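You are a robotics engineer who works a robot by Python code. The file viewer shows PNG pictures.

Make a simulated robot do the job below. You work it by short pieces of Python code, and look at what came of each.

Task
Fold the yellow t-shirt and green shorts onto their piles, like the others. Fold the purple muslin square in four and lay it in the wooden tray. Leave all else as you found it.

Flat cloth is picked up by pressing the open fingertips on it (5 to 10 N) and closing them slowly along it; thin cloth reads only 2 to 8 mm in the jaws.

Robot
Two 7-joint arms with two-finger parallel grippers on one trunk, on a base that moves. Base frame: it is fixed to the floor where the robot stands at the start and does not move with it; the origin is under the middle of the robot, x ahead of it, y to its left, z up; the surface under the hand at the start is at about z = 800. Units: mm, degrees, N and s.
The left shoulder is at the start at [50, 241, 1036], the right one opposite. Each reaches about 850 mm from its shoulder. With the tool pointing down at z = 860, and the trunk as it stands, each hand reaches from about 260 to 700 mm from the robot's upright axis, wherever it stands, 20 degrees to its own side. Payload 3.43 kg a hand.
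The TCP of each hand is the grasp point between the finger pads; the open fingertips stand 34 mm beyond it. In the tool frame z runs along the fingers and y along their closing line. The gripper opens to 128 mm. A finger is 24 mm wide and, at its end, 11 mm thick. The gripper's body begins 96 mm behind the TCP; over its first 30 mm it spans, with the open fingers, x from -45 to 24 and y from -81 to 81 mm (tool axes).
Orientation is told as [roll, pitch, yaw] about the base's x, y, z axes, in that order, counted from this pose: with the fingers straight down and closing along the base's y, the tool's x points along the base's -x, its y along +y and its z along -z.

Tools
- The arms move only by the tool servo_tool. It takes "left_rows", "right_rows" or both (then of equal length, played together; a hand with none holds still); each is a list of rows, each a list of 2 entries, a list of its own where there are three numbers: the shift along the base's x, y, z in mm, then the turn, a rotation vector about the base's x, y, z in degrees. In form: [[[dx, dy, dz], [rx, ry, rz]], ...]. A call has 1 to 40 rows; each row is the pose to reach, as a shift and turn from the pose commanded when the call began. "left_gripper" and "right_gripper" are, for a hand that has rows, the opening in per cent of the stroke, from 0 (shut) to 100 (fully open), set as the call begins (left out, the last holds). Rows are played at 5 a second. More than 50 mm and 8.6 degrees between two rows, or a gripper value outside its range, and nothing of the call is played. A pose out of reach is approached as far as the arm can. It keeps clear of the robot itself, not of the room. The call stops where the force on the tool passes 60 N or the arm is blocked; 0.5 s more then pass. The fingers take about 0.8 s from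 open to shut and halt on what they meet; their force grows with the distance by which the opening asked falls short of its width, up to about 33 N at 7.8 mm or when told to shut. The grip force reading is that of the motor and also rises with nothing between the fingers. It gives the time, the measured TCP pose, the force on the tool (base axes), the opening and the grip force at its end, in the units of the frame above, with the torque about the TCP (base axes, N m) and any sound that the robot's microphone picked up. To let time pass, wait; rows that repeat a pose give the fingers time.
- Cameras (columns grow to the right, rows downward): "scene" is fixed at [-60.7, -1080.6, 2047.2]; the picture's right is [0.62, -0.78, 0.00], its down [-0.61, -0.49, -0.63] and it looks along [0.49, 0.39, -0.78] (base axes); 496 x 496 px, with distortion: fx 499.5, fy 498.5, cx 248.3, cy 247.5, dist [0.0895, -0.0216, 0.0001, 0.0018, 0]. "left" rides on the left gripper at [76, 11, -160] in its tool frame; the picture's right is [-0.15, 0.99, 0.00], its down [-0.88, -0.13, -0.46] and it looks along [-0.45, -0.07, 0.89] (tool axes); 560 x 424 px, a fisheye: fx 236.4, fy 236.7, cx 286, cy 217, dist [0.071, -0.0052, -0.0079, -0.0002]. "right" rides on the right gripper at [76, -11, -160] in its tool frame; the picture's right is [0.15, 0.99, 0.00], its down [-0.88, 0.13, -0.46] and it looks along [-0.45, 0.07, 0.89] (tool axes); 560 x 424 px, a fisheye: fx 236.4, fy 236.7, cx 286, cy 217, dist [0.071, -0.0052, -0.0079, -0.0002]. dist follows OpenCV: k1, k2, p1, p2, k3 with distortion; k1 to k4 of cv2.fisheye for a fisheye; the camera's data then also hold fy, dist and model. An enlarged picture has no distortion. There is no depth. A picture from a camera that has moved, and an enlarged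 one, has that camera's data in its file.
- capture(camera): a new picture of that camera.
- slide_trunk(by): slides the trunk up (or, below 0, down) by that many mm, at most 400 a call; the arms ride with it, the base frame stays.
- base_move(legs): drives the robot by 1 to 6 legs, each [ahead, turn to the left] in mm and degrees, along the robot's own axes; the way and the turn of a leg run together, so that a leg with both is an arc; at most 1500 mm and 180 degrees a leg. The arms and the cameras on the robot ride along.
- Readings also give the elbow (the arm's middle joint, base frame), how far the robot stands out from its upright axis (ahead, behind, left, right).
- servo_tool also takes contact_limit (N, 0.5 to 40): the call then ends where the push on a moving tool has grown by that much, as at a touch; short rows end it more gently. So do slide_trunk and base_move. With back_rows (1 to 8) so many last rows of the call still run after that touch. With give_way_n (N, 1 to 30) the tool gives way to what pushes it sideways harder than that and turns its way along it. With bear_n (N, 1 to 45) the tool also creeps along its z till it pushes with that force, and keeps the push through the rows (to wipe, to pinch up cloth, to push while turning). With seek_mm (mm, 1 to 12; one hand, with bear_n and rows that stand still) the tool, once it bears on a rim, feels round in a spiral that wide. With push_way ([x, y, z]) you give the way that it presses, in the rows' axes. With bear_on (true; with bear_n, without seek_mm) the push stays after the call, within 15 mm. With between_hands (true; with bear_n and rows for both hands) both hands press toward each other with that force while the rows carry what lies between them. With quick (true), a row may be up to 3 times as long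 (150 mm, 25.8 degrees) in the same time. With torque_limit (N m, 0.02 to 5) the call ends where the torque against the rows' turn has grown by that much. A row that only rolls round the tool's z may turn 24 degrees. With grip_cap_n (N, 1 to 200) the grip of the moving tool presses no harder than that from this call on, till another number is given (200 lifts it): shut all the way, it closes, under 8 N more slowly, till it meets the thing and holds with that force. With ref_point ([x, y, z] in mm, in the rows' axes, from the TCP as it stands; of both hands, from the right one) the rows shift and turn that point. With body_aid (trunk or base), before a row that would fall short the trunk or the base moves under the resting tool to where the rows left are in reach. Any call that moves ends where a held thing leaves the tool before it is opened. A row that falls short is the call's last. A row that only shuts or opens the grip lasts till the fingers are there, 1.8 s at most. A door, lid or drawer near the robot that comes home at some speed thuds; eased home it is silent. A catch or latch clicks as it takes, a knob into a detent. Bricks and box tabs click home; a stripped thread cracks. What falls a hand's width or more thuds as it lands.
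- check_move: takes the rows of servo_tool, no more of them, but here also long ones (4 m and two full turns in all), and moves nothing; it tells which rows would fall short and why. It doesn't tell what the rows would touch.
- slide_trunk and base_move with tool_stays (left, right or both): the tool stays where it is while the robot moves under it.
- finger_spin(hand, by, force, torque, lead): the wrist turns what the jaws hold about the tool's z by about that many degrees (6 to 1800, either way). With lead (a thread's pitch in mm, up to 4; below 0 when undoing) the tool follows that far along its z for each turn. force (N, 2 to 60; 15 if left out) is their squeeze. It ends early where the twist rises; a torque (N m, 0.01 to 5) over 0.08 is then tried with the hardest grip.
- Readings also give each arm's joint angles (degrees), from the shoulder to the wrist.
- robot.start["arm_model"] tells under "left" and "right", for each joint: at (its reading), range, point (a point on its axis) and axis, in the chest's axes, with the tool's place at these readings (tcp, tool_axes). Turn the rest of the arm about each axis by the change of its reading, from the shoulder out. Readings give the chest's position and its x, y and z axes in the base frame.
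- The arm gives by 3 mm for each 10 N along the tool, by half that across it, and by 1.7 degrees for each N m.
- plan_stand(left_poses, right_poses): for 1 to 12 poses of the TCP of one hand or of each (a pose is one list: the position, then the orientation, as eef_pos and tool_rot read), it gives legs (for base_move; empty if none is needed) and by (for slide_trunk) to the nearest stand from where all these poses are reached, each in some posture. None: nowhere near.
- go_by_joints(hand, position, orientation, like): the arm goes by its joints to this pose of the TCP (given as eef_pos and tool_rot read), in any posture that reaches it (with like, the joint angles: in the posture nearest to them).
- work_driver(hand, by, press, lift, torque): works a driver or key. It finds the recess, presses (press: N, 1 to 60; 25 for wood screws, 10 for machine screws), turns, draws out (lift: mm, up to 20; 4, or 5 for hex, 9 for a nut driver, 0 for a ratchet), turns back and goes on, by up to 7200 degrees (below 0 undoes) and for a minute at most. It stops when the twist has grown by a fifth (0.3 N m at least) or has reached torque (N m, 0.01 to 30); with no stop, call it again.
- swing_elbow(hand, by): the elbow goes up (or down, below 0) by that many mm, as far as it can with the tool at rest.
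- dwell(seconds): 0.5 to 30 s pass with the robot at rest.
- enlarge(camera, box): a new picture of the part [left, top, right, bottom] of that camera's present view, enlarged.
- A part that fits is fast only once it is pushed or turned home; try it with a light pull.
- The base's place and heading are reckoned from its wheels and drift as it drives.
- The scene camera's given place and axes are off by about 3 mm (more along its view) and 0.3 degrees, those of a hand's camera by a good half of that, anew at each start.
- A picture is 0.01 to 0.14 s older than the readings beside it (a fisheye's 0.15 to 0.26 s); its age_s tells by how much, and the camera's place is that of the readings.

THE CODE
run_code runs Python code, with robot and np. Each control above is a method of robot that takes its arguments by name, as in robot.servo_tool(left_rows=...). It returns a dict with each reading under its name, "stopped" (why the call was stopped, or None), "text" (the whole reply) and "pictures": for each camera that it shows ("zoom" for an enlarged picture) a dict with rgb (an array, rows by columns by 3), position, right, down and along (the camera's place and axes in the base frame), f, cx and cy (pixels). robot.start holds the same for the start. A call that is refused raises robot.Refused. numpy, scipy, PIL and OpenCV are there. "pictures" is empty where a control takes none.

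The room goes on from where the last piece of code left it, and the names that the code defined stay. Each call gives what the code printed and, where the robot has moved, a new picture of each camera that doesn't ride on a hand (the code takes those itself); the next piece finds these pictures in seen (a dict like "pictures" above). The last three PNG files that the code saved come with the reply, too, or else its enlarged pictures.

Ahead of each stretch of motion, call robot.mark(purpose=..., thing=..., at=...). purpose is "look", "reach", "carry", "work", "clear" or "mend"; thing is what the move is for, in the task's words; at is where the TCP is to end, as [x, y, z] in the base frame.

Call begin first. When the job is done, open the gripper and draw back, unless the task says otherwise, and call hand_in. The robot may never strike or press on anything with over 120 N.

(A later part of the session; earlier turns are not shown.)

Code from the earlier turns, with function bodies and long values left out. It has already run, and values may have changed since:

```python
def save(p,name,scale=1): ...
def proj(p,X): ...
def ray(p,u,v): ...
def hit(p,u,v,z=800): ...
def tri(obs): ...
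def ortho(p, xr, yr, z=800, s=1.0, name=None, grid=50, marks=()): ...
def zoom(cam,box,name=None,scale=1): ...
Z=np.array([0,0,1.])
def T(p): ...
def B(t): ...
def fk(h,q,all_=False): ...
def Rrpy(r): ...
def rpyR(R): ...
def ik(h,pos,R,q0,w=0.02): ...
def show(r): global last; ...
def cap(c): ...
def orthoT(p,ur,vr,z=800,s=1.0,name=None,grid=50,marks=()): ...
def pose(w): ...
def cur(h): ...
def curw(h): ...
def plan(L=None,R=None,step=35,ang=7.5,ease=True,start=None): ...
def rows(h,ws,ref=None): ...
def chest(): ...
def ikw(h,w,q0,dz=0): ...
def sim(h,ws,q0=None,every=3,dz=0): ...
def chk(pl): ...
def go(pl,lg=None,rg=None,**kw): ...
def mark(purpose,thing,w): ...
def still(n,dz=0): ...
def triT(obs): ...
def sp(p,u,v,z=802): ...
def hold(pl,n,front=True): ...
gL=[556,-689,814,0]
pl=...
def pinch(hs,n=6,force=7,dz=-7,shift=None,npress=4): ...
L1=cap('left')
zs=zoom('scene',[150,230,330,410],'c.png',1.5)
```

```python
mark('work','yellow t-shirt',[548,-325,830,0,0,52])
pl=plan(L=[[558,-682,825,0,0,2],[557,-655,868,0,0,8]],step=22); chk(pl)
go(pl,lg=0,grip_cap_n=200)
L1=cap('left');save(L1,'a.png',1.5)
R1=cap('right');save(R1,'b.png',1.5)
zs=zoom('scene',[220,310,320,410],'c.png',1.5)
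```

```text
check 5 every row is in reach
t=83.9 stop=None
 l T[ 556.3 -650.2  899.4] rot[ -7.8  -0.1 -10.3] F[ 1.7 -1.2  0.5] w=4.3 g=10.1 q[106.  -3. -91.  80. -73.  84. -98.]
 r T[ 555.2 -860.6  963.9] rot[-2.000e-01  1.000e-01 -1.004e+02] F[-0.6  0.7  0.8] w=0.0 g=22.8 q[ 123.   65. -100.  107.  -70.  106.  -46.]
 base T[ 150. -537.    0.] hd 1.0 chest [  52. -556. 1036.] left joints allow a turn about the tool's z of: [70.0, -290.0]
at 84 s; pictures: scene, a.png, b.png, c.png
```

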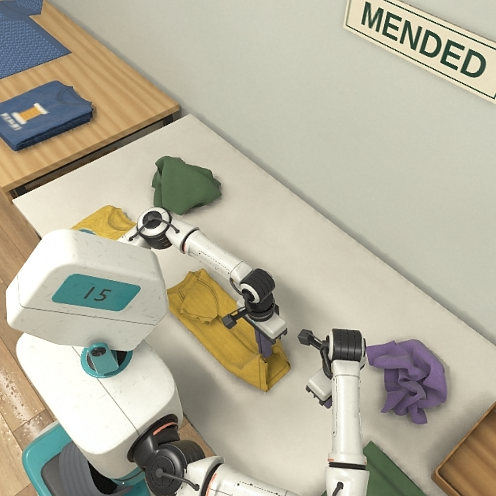

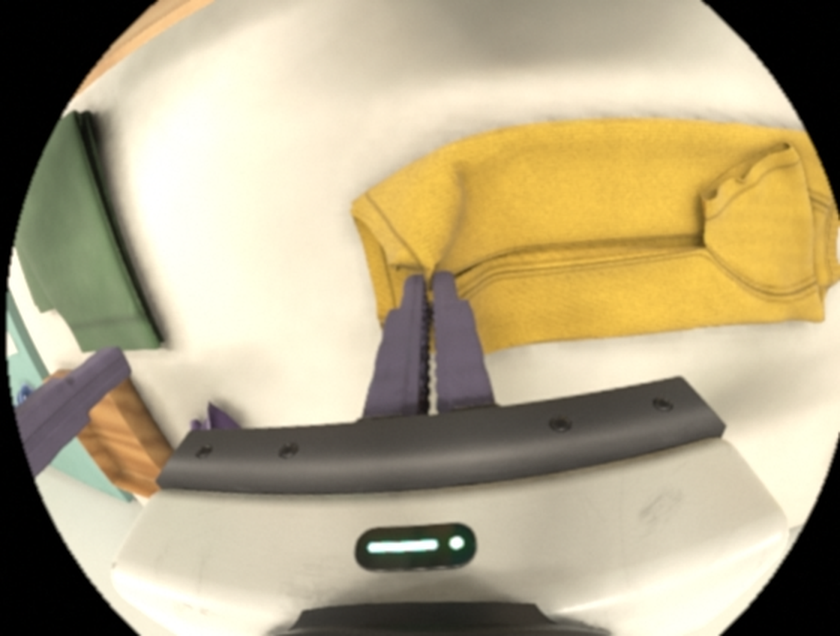

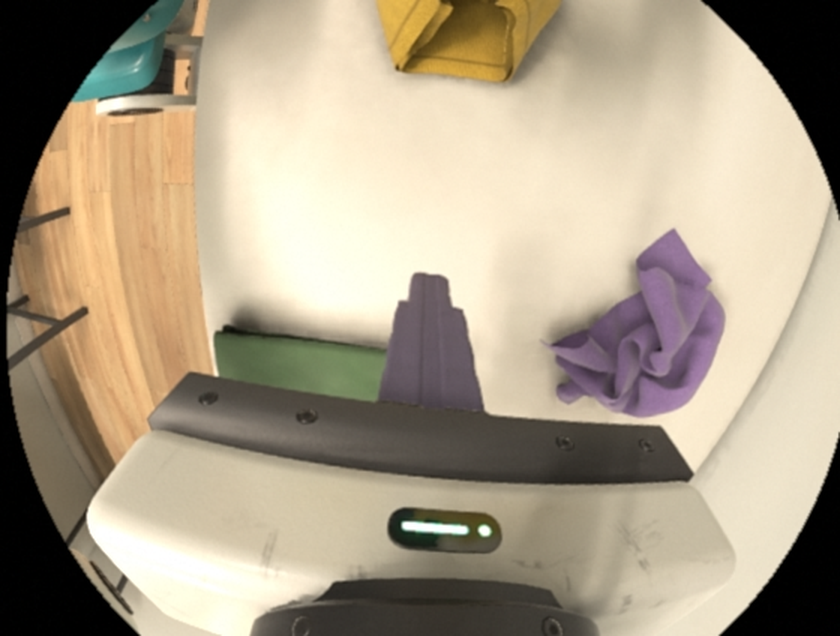

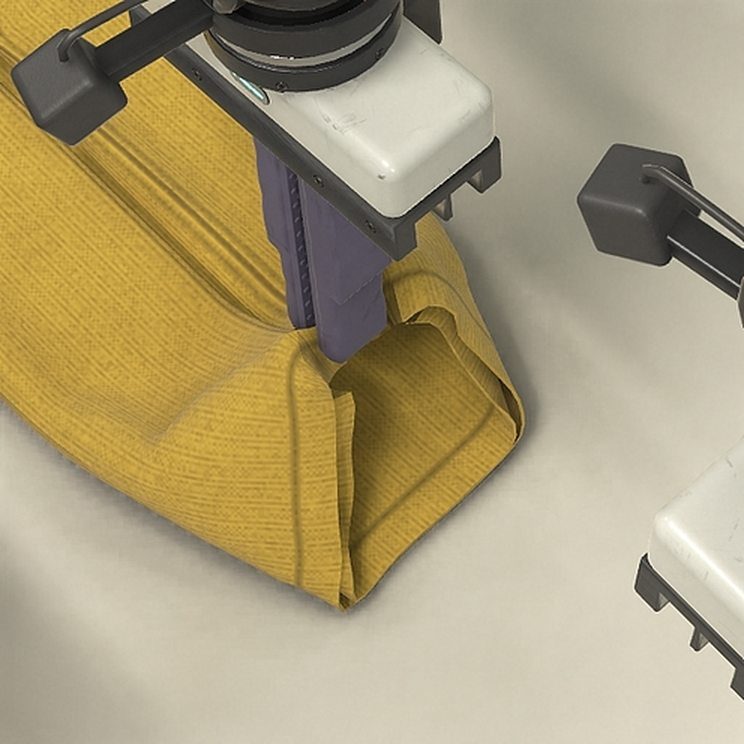

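```python
pl=plan(L=[[556,-600,925,0,0,14],[554,-520,955,0,0,24],[552,-430,935,0,0,34]],step=25); chk(pl)
go(pl)
L1=cap('left');save(L1,'a.png',1.5)
zr=zoom('right',[200,0,400,120],'b.png',1.3)
zs=zoom('scene',[150,230,330,410],'c.png',1.5)
```

```text
check 12 every row is in reach
t=87.0 stop=None
 l T[ 551.8 -411.2  962.9] rot[-34.1  -0.1 -10.3] F[0.9 0.2 0. ] w=3.9 g=10.1 q[  96.   55.  -74.  112.  -61.   79. -121.]
 r T[ 555.3 -860.6  963.8] rot[-2.000e-01  1.000e-01 -1.004e+02] F[-0.4 -0.1  0.5] w=0.0 g=22.6 q[ 123.   65. -100.  107.  -70.  106.  -46.]
 base T[ 150. -537.    0.] hd 1.0 chest [  52. -556. 1036.] left joints allow a turn about the tool's z of: [50.0, -320.0]
at 87 s; pictures: scene, a.png, b.png, c.png
```

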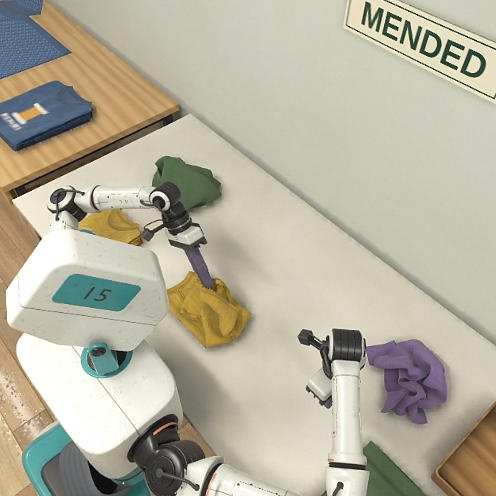

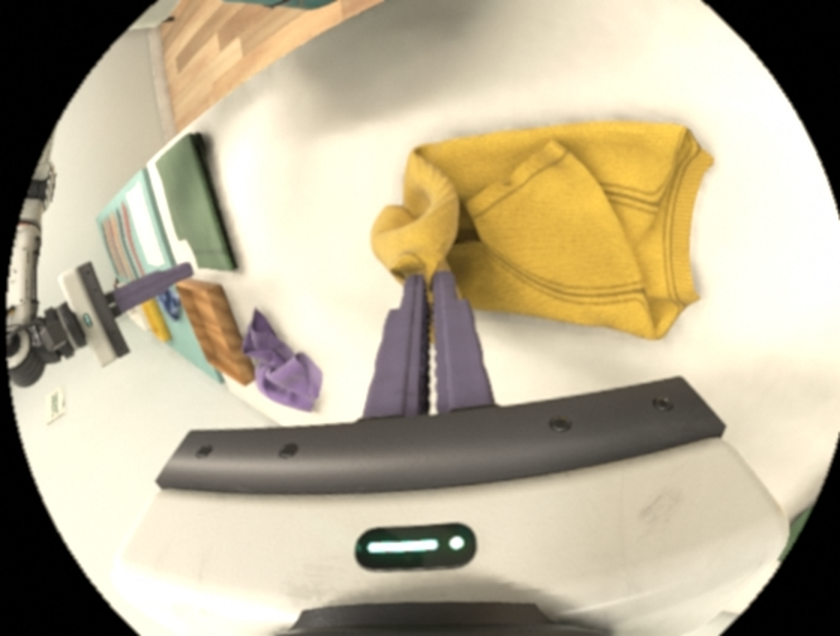

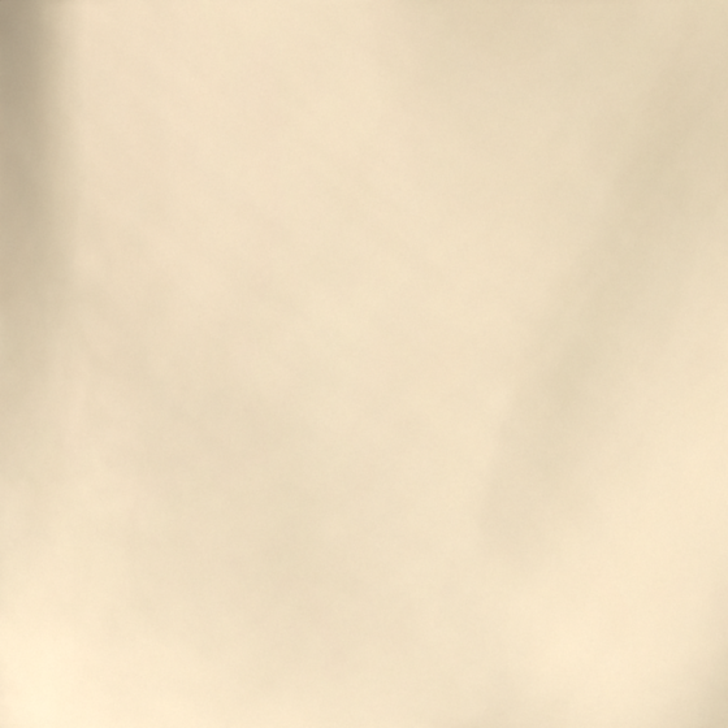

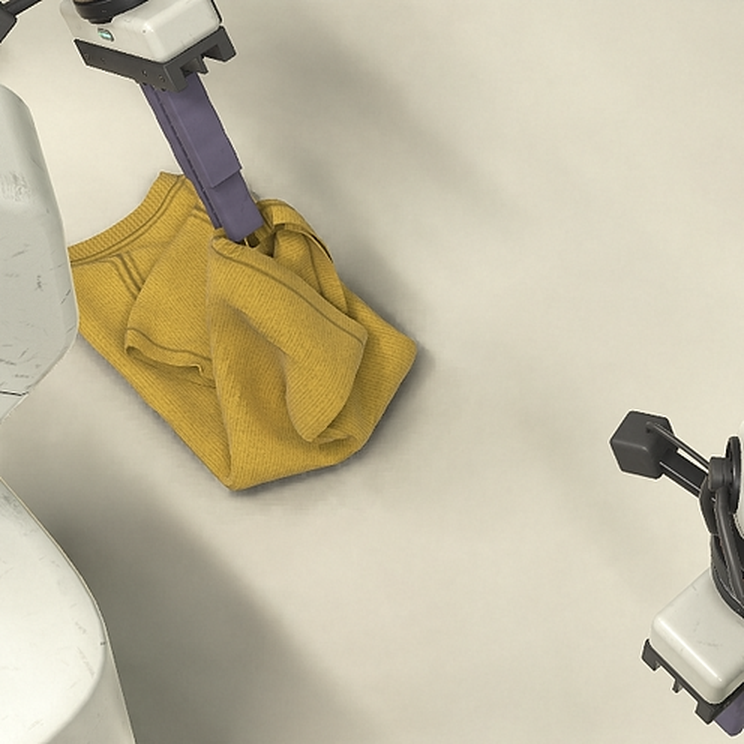

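```python
Lw=[[554,-520,955,0,0,27],[556,-615,920,0,0,22],[557,-690,855,0,0,22],[557,-740,826,0,0,28],[557,-800,818,0,0,36]]
Rw=[[552,-880,935,-90],[545,-920,945,-85],[540,-960,955,-75],[535,-990,960,-65],[530,-1020,960,-55]]
mark('mend','yellow t-shirt',Lw[-1])
pl=plan(Lw,Rw,step=28); chk(pl)
go(pl)
L1=cap('left');save(L1,'a.png',1.5)
zs=zoom('scene',[170,260,350,440],'c.png',1.5)
```

```text
check 16 every row is in reach
t=91.1 stop=None
 l T[ 557.4 -779.7  845.9] rot[-36.1   0.2 -10.2] F[0.  1.  0.1] w=3.9 g=9.9 q[ 90.  -7. -90.  78. -84.  54. -98.]
 r T[  530.3 -1019.3   993.7] rot[  0.2   0.  -65.5] F[-0.5  0.1  0.5] w=0.0 g=23.4 q[ 147.   78. -120.   93.  -77.  115. -109.]
 base T[ 150. -537.    0.] hd 1.0 chest [  53. -555. 1035.] left joints allow a turn about the tool's z of: [70.0, -290.0] | right joints allow a turn about the tool's z of: [280.0, -60.0]
at 91 s; pictures: scene, a.png, c.png
```

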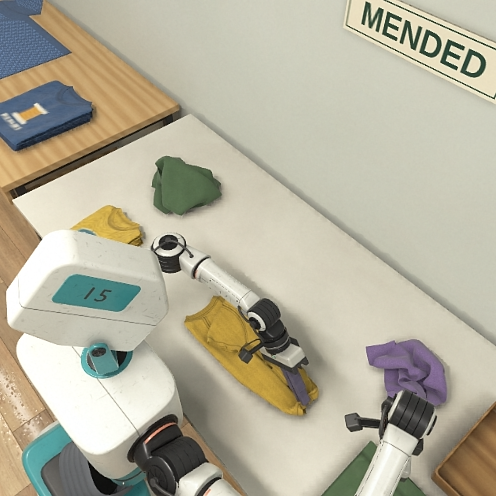

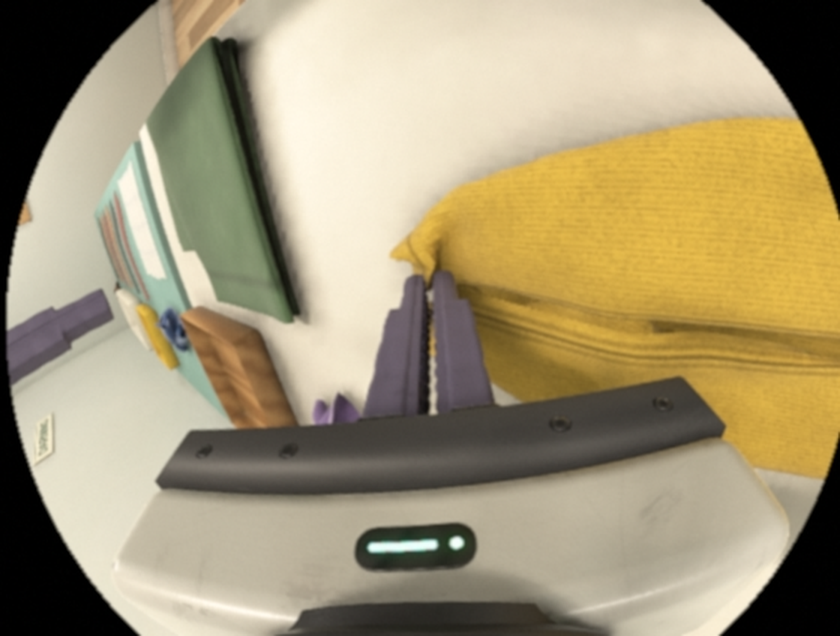

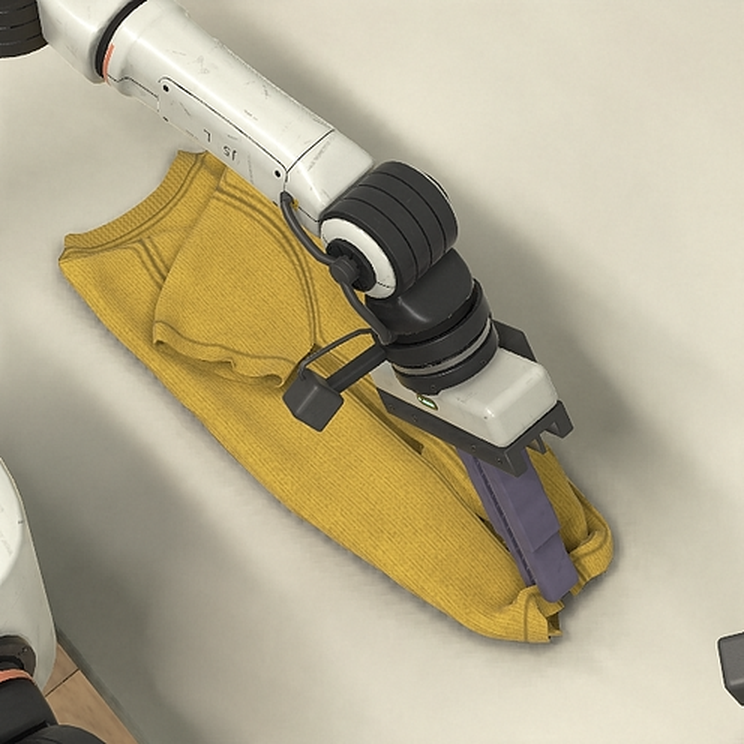

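```python
mark('reach','yellow t-shirt',[615,-415,900,0,21,0])
pl=hold(plan([[557,-785,850,0,0,34],[580,-620,930,0,8,18],[622,-415,910,0,21,0]],[[532,-1000,962,-60],[545,-900,965,-100],[520,-720,960,-160,-6,0]],step=42),3); chk(pl)
go(pl,46,46)
L1=cap('left');orthoT(L1,(420,700),(-850,-330),804,2.2,'a.png',50)
zs=zoom('scene',[170,260,350,440],'c.png',1.5)
```

```text
check 19 every row is in reach
t=96.1 stop=None
 l T[ 633.6 -414.6  941.4] rot[ -0.3  21.  -10.6] F[1.3 0.8 1.8] w=46.0 g=0.0 q[ 109.   15. -102.   59.  -56.  109. -135.]
 r T[ 515.3 -719.9  993.7] rot[   2.2    5.6 -170.1] F[-0.4 -0.6  1. ] w=46.4 g=0.1 q[ 148.   45. -119.  118.  -54.   85.   43.]
 base T[ 150. -537.    0.] hd 1.0 chest [  52. -555. 1036.] left joints allow a turn about the tool's z of: [40.0, -320.0] | right joints allow a turn about the tool's z of: [140.0, -230.0]
at 96 s; pictures: scene, a.png, c.png
```

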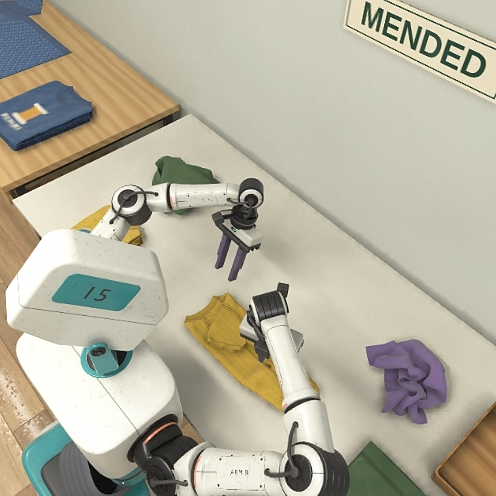

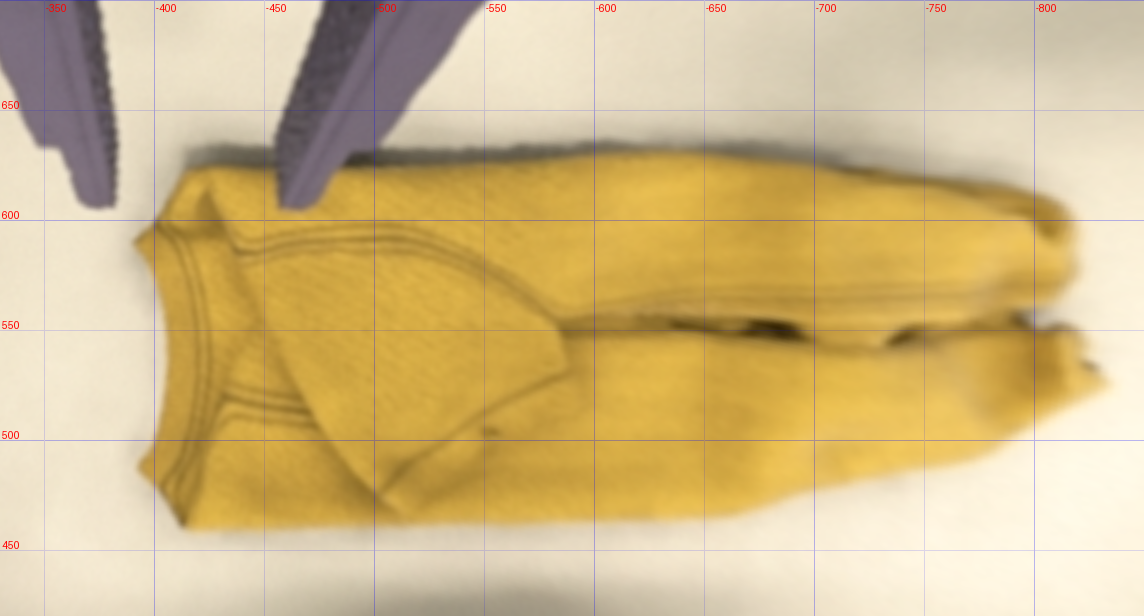

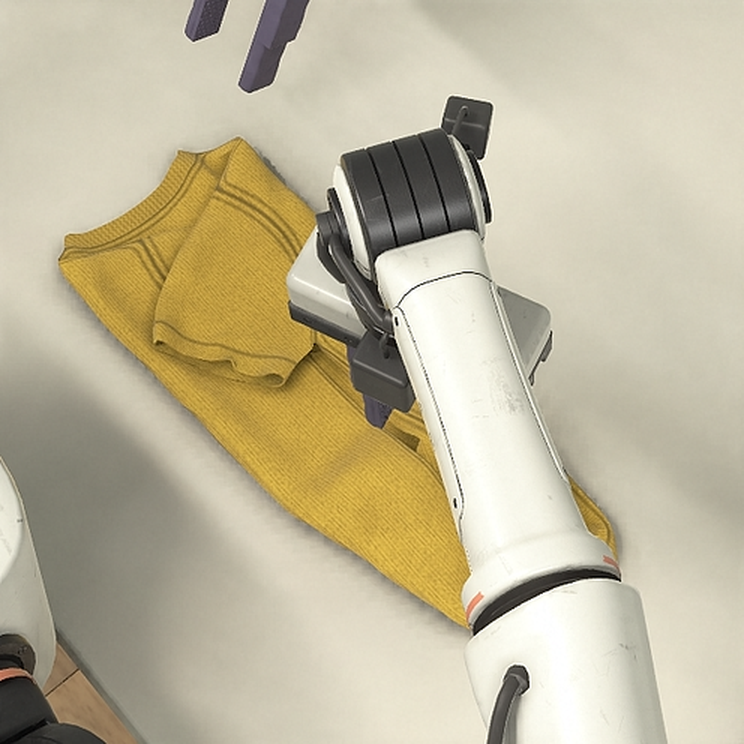

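```python
gL=[606,-445,818,0,21,0]; gR=[478,-445,817,-180,-15,0]
pl=plan([[615,-430,880,0,21,0],[608,-443,845,0,21,0],gL],[[482,-560,915,-180,-13,0],[478,-452,850,-180,-15,0],gR],step=38); chk(pl)
q1=sim('left',pl['left'],every=9);q2=sim('right',pl['right'],every=4)
def pair(c,ang,z,half=65,lo=18,lu=0,yl=90,yr=-90):
    # L sits at direction ang (deg from +u) from centre c, both lean outward by lo
    d=np.array([np.cos(np.radians(ang)),np.sin(np.radians(ang))])
    return ([*(np.array(c)+half*d),z,yl+ang-90,lo*d[0]+lu,lo*d[1]],[*(np.array(c)-half*d),z,yr+ang-90,-lo*d[0]+lu,-lo*d[1]])
ws=[pair((540,-460),0,870,65),pair((530,-510),25,1010,66),pair((505,-535),65,1140,67),pair((490,-537),90,1235,67)]
pl2=plan([w[0] for w in ws],[w[1] for w in ws],step=30,start={'left':gL,'right':gR})
sim('left',pl2['left'],q1,every=4);sim('right',pl2['right'],q2,every=4)
```

```text
check 10 every row is in reach
l 0 [ 621 -416  907    0   21    0] q [ 109   15 -102   59  -56  109 -135] e0.0 elb [ 484 -229 1132] wr [ 718 -416 1159]
l 9 [ 606 -445  818    0   21    0] q [ 102   14 -104   67  -59   98 -130] e0.0 elb [ 494 -230 1094] wr [ 703 -445 1070]
r 0 [ 513 -701  957 -163   -7    0] q [ 149   42 -118  120  -53   82   50] e0.0 elb [ 344 -968 1239] wr [ 480 -700 1225]
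r 4 [ 482 -563  916 -180  -13    0] q [ 150   15 -114  121  -52   63   88] e0.0 elb [ 368 -835 1296] wr [ 422 -563 1179]
r 8 [ 478 -447  834 -180  -15    0] q [ 143  -12 -115  108  -56   52  101] e0.0 elb [ 390 -690 1271] wr [ 408 -447 1094]
r 9 [ 478 -445  817 -180  -15    0] q [ 142  -14 -117  108  -58   50  102] e0.0 elb [ 392 -680 1265] wr [ 408 -445 1078]
l 0 [ 606 -450  833    0   20    0] q [ 103   14 -103   68  -59   98 -129] e0.0 elb [ 492 -231 1103] wr [ 698 -450 1087]
l 4 [ 600 -474  936    8   17    2] q [ 113   12  -99   65  -52  105 -119] e0.0 elb [ 478 -243 1155] wr [ 680 -463 1194]
l 8 [ 584 -482 1034   31   16    9] q [123  14 -98  61 -43 108 -95] e0.0 elb [ 453 -236 1201] wr [ 656 -439 1290]
l 12 [ 542 -475 1122   60    9   16] q [136  20 -98  68 -34 106 -63] e0.0 elb [ 402 -201 1249] wr [ 583 -403 1379]
l 16 [ 495 -470 1224   87    1   18] q [ 151   19 -100   61  -27  111  -35] e0.0 elb [ 342 -209 1297] wr [ 500 -387 1480]
l 17 [ 490 -470 1235   90    0   18] q [ 153   18 -101   59  -27  112  -33] e0.0 elb [ 336 -213 1301] wr [ 490 -387 1492]
r 0 [ 477 -449  832 -180  -16    0] q [ 144  -13 -115  109  -57   51  102] e0.0 elb [ 385 -687 1274] wr [ 402 -449 1092]
r 4 [ 472 -494  936 -172  -18   -2] q [ 151    5 -107  114  -52   63   88] e0.0 elb [ 363 -783 1305] wr [ 391 -505 1193]
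r 8 [ 470 -550 1034 -149  -16   -9] q [150  26 -98 113 -48  78  55] e0.0 elb [ 356 -891 1284] wr [ 399 -593 1290]
r 12 [ 475 -592 1122 -120   -9  -16] q [145  34 -88  99 -43  94  17] e0.0 elb [ 364 -930 1256] wr [ 434 -665 1379]
r 16 [ 488 -604 1224  -93   -1  -18] q [145  24 -85  67 -37 113 -19] e0.0 elb [ 373 -880 1277] wr [ 484 -687 1480]
r 17 [ 490 -604 1235  -90    0  -18] q [150  21 -95  62 -31 113 -28] e0.0 elb [ 355 -869 1293] wr [ 490 -687 1492]
at 96 s; pictures: scene
```

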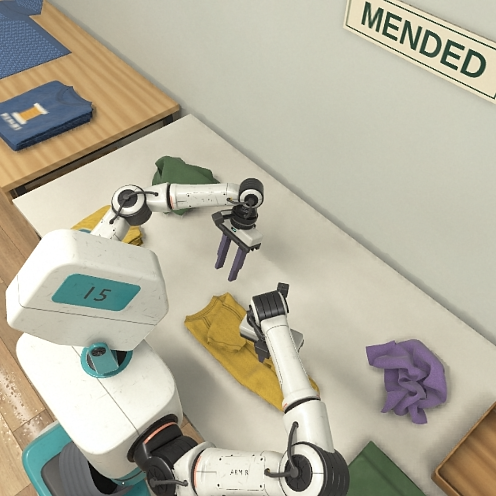

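```python
mark('reach','yellow t-shirt',gL)
r=go(pl)
if not r['stopped']:
    pinch(['left','right'],dz=-7)
L1=cap('left');R1=cap('right');save(L1,'a.png',1.5);save(R1,'b.png',1.5)
zs=zoom('scene',[160,250,300,390],'c.png',1.5)
```

```text
t=98.6 stop=None
 l T[ 618.3 -445.1  849.6] rot[  0.2  20.8 -10.1] F[1.7 0.7 1.1] w=46.0 g=0.0 q[ 101.   14. -103.   68.  -60.   98. -130.]
 r T[ 469.8 -444.9  849.8] rot[-1.000e-01  1.490e+01  1.697e+02] F[-0.3  0.5  1.6] w=46.4 g=0.0 q[ 142.  -14. -116.  108.  -58.   50.  102.]
 base T[ 150. -537.    0.] hd 1.0 chest [  52. -555. 1036.] left joints allow a turn about the tool's z of: [40.0, -320.0] | right joints allow a turn about the tool's z of: [10.0, -280.0]
t=99.7 stop=None
 l T[ 617.2 -445.6  840.2] rot[  0.1  20.7 -10.1] F[0.9 0.1 4.3] w=46.0 g=0.4 q[ 100.   15. -103.   68.  -61.   97. -129.]
 r T[ 469.8 -445.   842.2] rot[ -0.2  15.  169.8] F[0.1 1.  2.1] w=46.4 g=0.1 q[ 141.  -15. -117.  108.  -59.   49.  103.]
 base T[ 150. -537.    0.] hd 1.0 chest [  52. -555. 1036.] left joints allow a turn about the tool's z of: [40.0, -320.0] | right joints allow a turn about the tool's z of: [0.0, -280.0]
t=105.8 stop=None
 l T[ 616.4 -446.3  839.4] rot[ -0.1  20.9 -10. ] F[1.7 0.2 6.5] w=3.9 g=10.6 q[ 100.   15. -103.   68.  -61.   97. -129.]
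 r T[ 471.7 -444.8  838.1] rot[ -0.2  14.9 169.7] F[-1.   1.   8.5] w=4.3 g=32.3 q[ 141.  -15. -118.  108.  -60.   49.  103.]
 base T[ 150. -537.    0.] hd 1.0 chest [  52. -556. 1036.] left joints allow a turn about the tool's z of: [40.0, -320.0] | right joints allow a turn about the tool's z of: [0.0, -280.0]
at 106 s; pictures: scene, a.png, b.png, c.png
```

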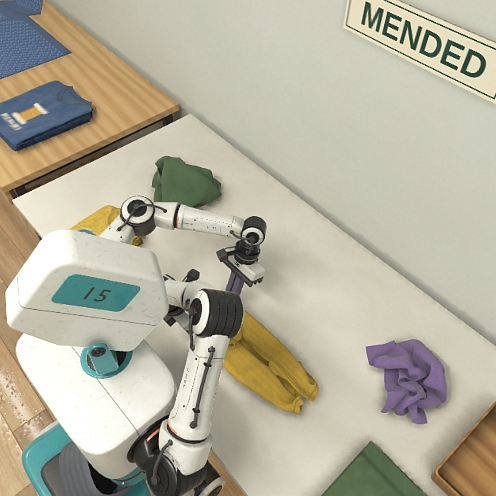

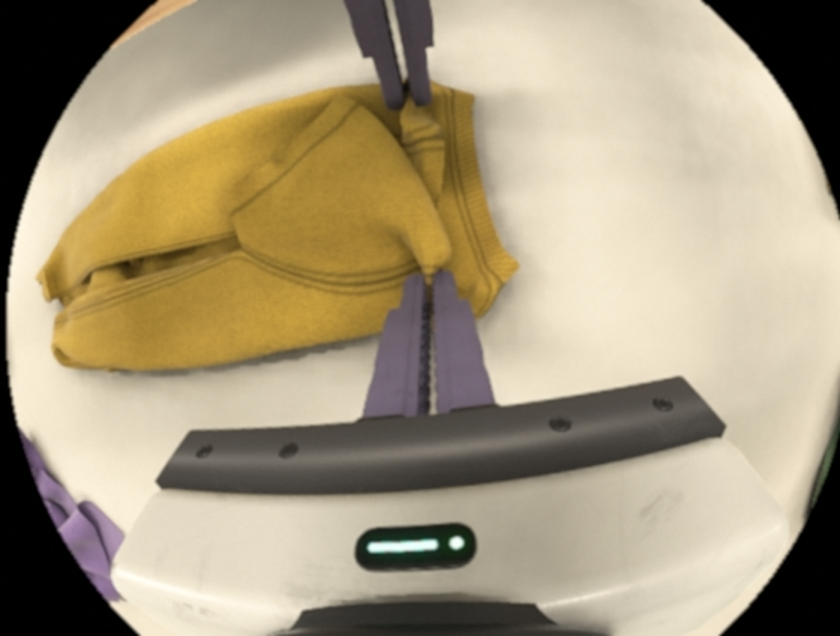

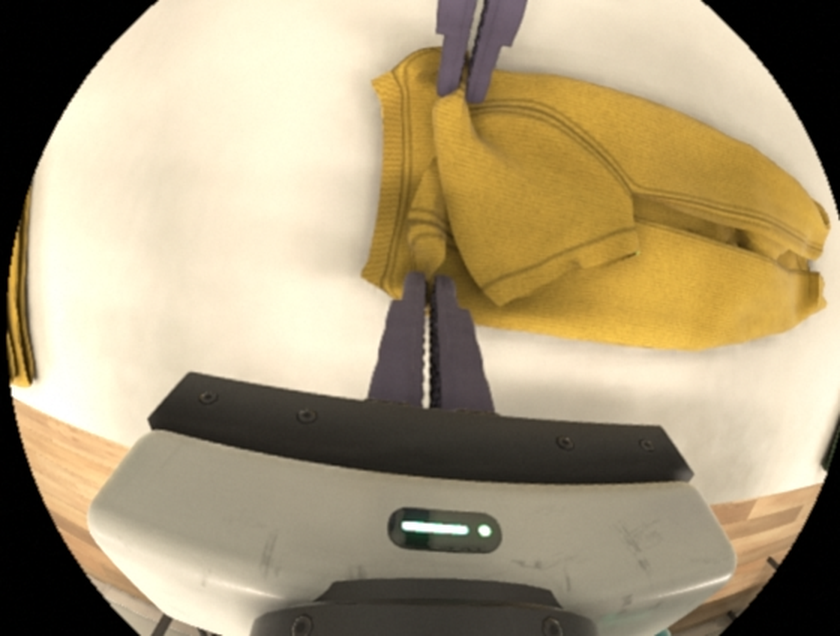

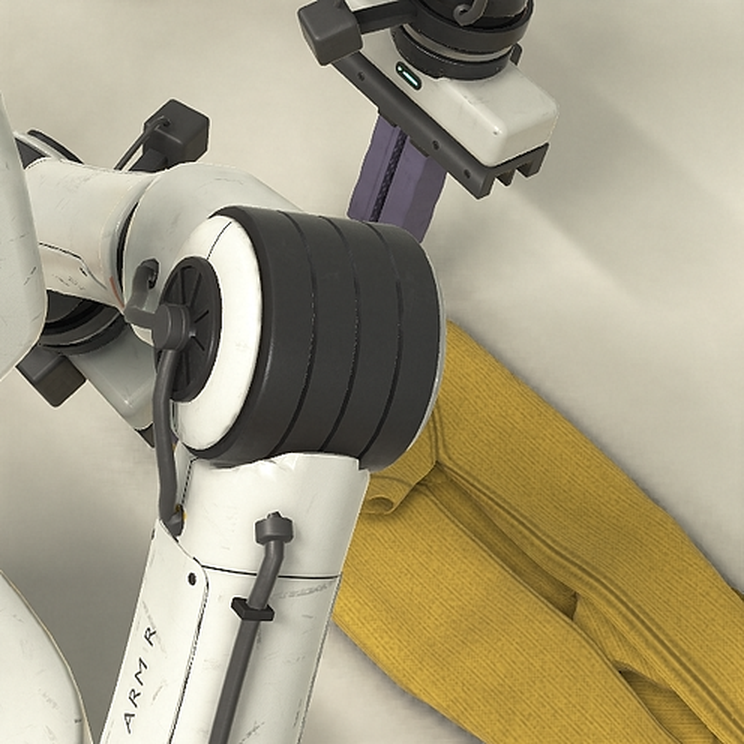

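```python
ws=[pair((541,-455),0,850,65,18),pair((535,-510),22,1000,66),pair((520,-535),65,1135,67,lu=-8),pair((520,-537),90,1240,67,lu=-18)]
mark('carry','yellow t-shirt',ws[-1][0])
pl=plan([w[0] for w in ws],[w[1] for w in ws],step=30); chk(pl)
go(pl,0,0,grip_cap_n=200)
L1=cap('left');R1=cap('right');save(L1,'a.png',1.5);save(R1,'b.png',1.5)
zs=zoom('scene',[130,170,330,370],'c.png',1.5)
```

```text
check 19 every row is in reach
t=110.1 stop=None
 l T[ 509.2 -458.6 1267.3] rot[-18.4  17.9  76.6] F[ 0.7 -0.5 -1. ] w=3.9 g=10.2 q[156.  25. -97.  73. -40.  99. -31.]
 r T[ 510.1 -614.7 1268. ] rot[ 18.6  17.6 -97.4] F[0.5 1.9 1.1] w=3.9 g=31.1 q[147.  26. -81.  74. -51. 107. -23.]
 base T[ 150. -537.    0.] hd 1.0 chest [  53. -556. 1036.] left joints allow a turn about the tool's z of: [150.0, -210.0] | right joints allow a turn about the tool's z of: [210.0, -150.0]
at 111 s; pictures: scene, a.png, b.png, c.png
```

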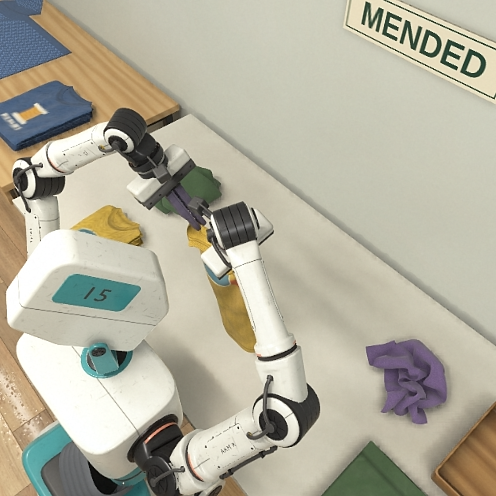

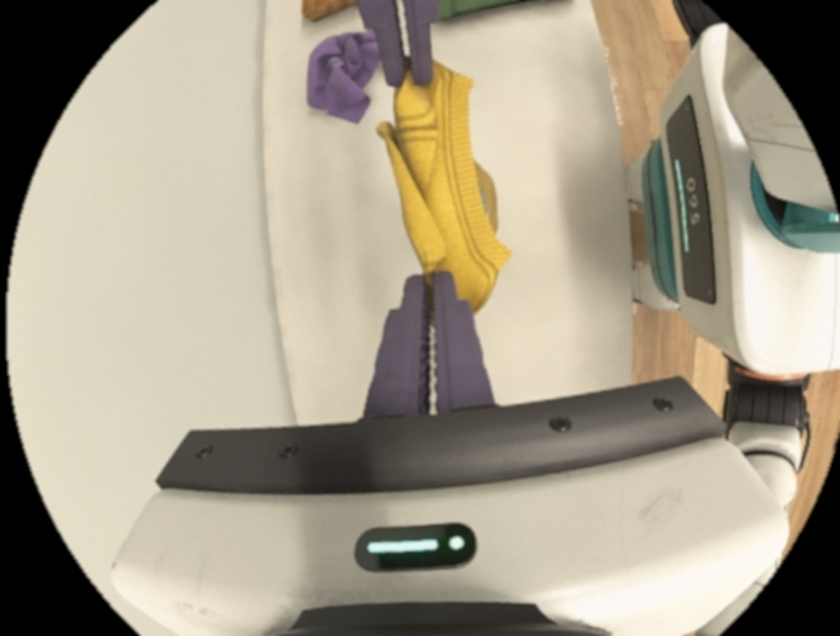

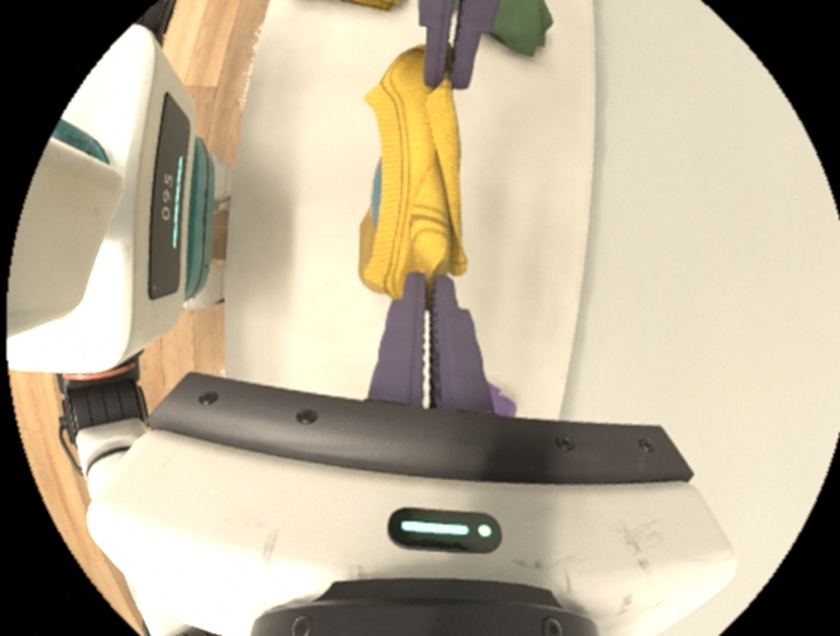

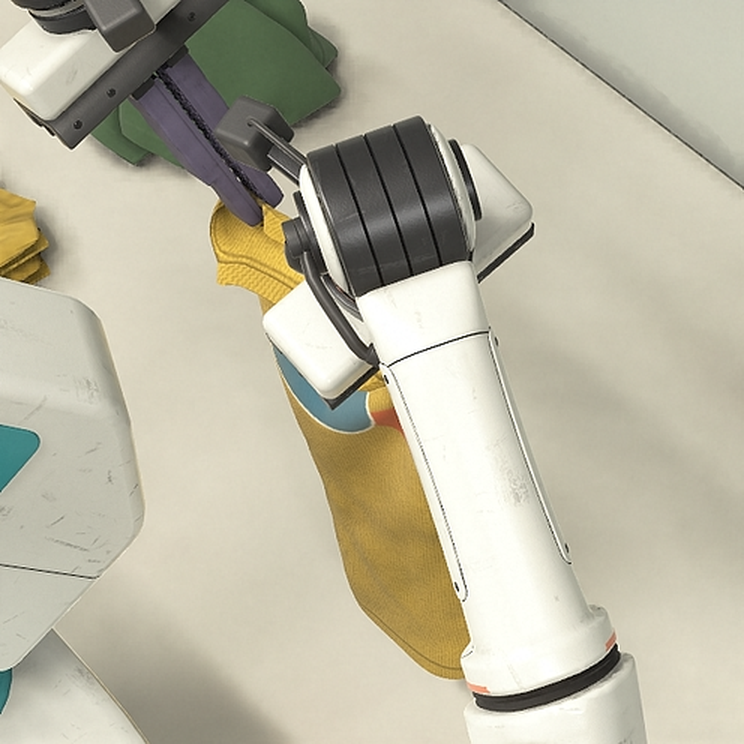

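```python
for uv in [(455,680),(375,625),(352,598)]:
    print([ (z,sp(zs,*uv,z=z)[:2].tolist()) for z in (820,840,860,880)])
zl=zoom('left',[240,40,380,200],'a.png',1.3)
zr=zoom('right',[210,40,340,200],'b.png',1.3)
zs2=zoom('scene',[200,280,280,360],'c.png',1.3)
```

```text
[(820, [546.0, -616.0]), (840, [539.0, -624.0]), (860, [533.0, -631.0]), (880, [526.0, -639.0])]
[(820, [531.0, -544.0]), (840, [524.0, -553.0]), (860, [518.0, -561.0]), (880, [511.0, -570.0])]
[(820, [532.0, -515.0]), (840, [526.0, -525.0]), (860, [519.0, -534.0]), (880, [513.0, -543.0])]
at 112 s; pictures: a.png, b.png, c.png
```

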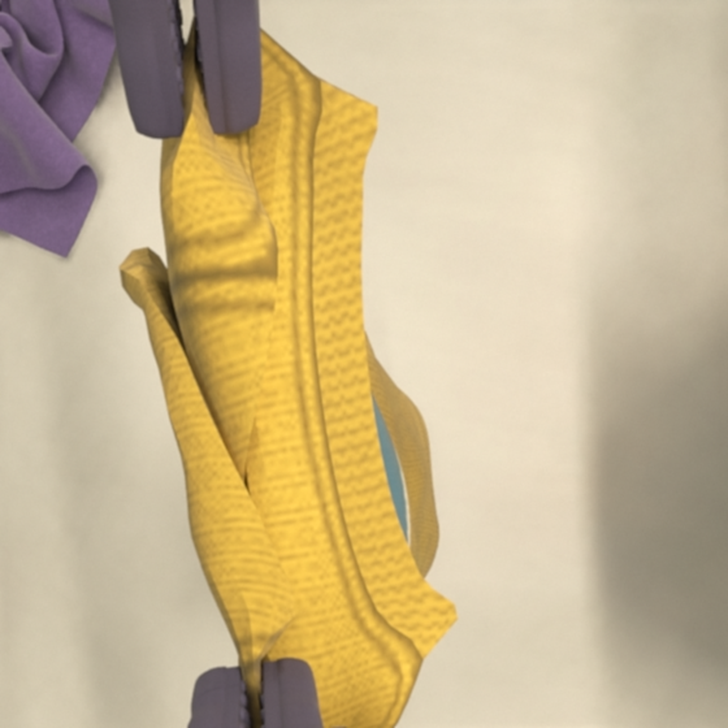

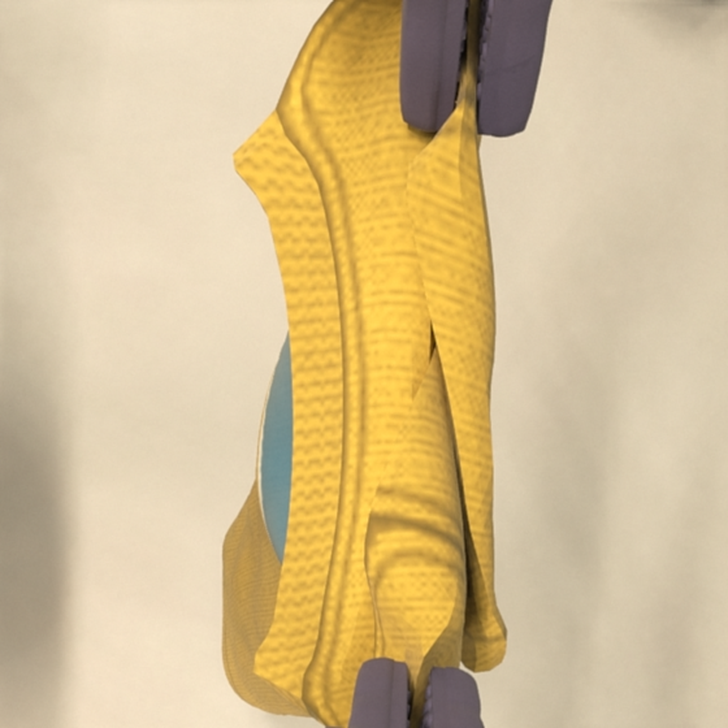

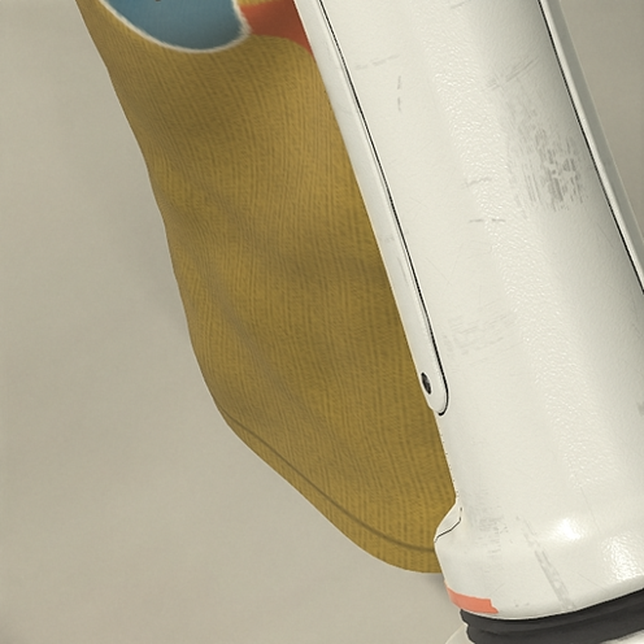

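```python
robot.mark(purpose='carry',thing='yellow t-shirt',at=B([470,75,1340]).round().tolist())
show(robot.slide_trunk(by=70))
zs=zoom('scene',[170,210,310,370],'c.png',1.6)
L1=cap('left');R1=cap('right');save(L1,'a.png',1.5);save(R1,'b.png',1.5)
```

```text
t=113.3 stop=None
 l T[ 510.2 -459.2 1336.8] rot[-18.3  17.9  76.6] F[ 2.1 -1.1 -2. ] w=3.9 g=10.0 q[156.  25. -97.  73. -40.  99. -32.]
 r T[ 510.  -614.8 1337.7] rot[ 18.5  17.6 -97.5] F[-0.4  2.5  0.5] w=3.9 g=31.5 q[147.  26. -81.  74. -51. 106. -23.]
 base T[ 150. -537.    0.] hd 1.0 chest [  53. -556. 1106.]
at 114 s; pictures: scene, c.png, a.png, b.png
```

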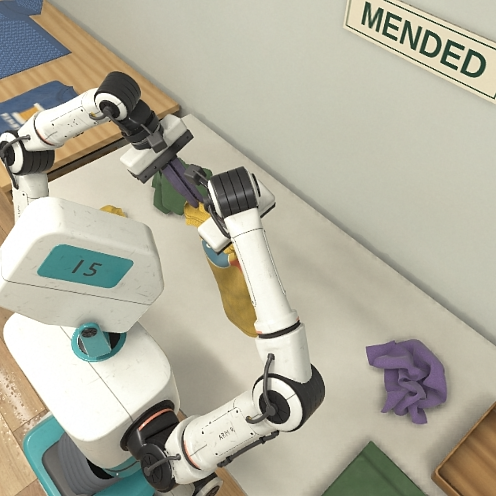

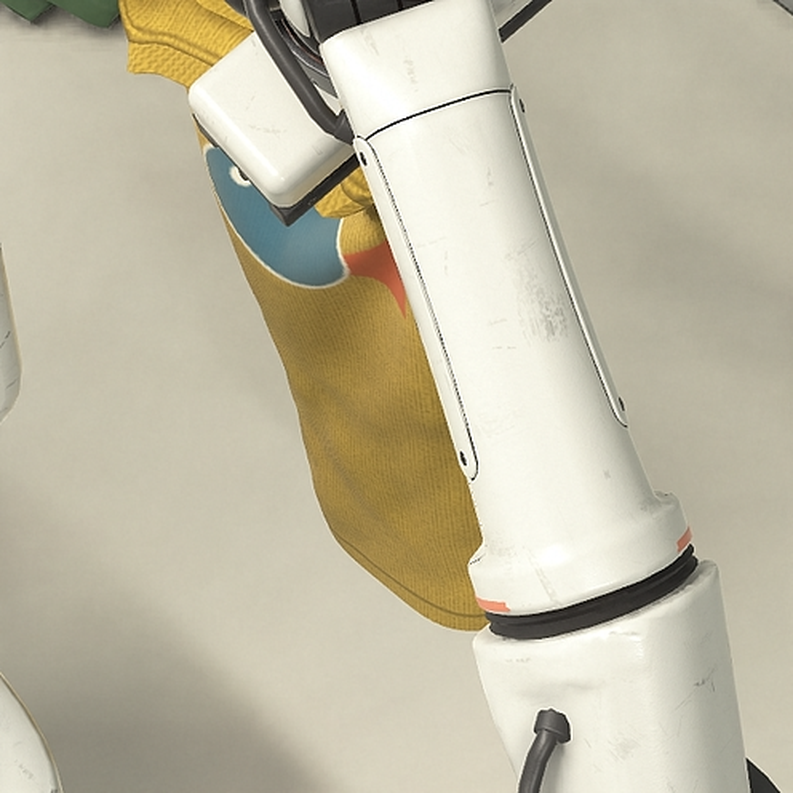

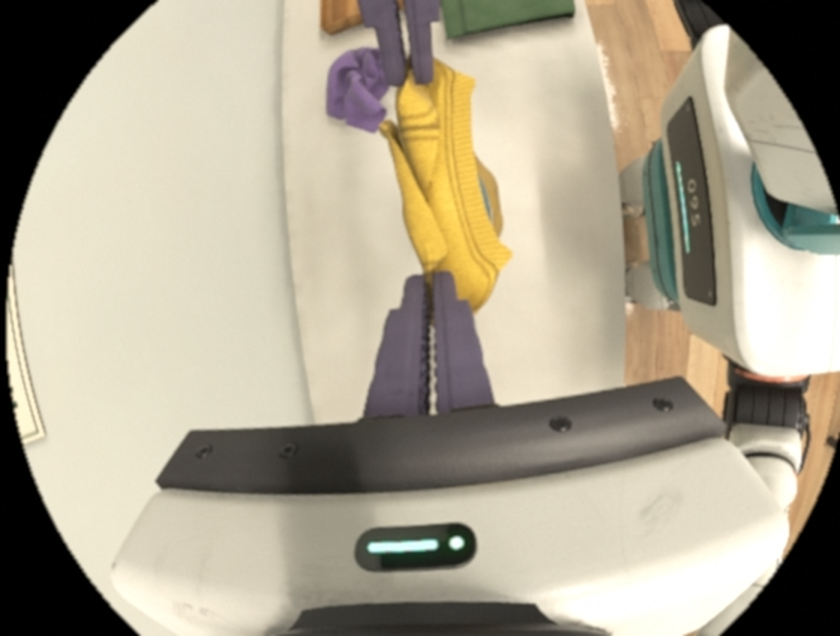

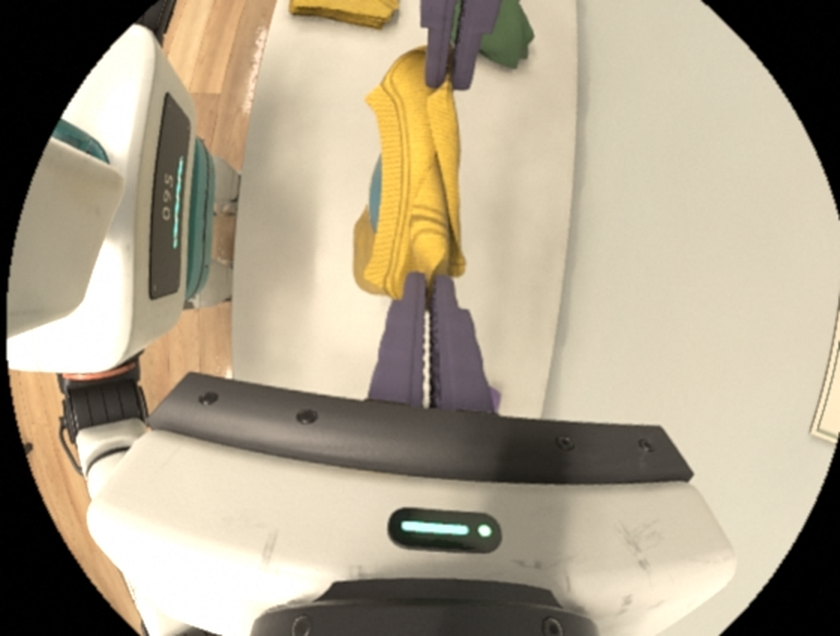

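```python
print([ (z,sp(zs,450*1.5/1.6,630*1.5/1.6,z=z)[:2].tolist()) for z in (860,880,900,920)])
print([ (z,sp(R1,362,288,z=z)[:2].tolist()) for z in (860,880,900,920)])
print([ (z,sp(zs,328*1.5/1.6,530*1.5/1.6,z=z)[:2].tolist()) for z in (860,880,900,920)])
print([ (z,sp(R1,356,220,z=z)[:2].tolist()) for z in (860,880,900,920)])
r=show(robot.base_move(legs=[[-45,0],[-105,89],[550,0],[86,-90]]))
L1=cap('left');R1=cap('right')
orthoT(L1,(250,750),(-250,300),833,1.6,'a.png',50,[(355.6,90),(369,-83),(543,109),(567,74.5)])
orthoT(R1,(250,750),(-250,300),833,1.6,'b.png',50,[(355.6,90),(369,-83),(543,109),(567,74.5)])
zs=zoom('scene',[20,60,260,300],'c.png',1.6)
```

```text
[(860, [560.0, -594.0]), (880, [552.0, -602.0]), (900, [545.0, -610.0]), (920, [538.0, -618.0])]
[(860, [558.0, -638.0]), (880, [555.0, -637.0]), (900, [551.0, -635.0]), (920, [548.0, -634.0])]
[(860, [550.0, -503.0]), (880, [542.0, -513.0]), (900, [535.0, -522.0]), (920, [528.0, -532.0])]
[(860, [538.0, -517.0]), (880, [535.0, -519.0]), (900, [532.0, -522.0]), (920, [529.0, -524.0])]
t=125.7 stop=None
 l T[ 448.7   56.5 1337.5] rot[-18.1  17.6  73.5] F[ 0.6  0.6 -0.2] w=3.5 g=9.7 q[156.  24. -97.  72. -40. 100. -31.]
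 r T[ 439.7  -98.4 1337.8] rot[  18.6   17.6 -100.7] F[-0.4  2.   0.5] w=3.5 g=30.6 q[147.  26. -81.  74. -51. 107. -23.]
 base T[83. -0.  0.] hd -2.2 chest [  84.  -16. 1106.]
at 127 s; pictures: scene, a.png, b.png, c.png
```

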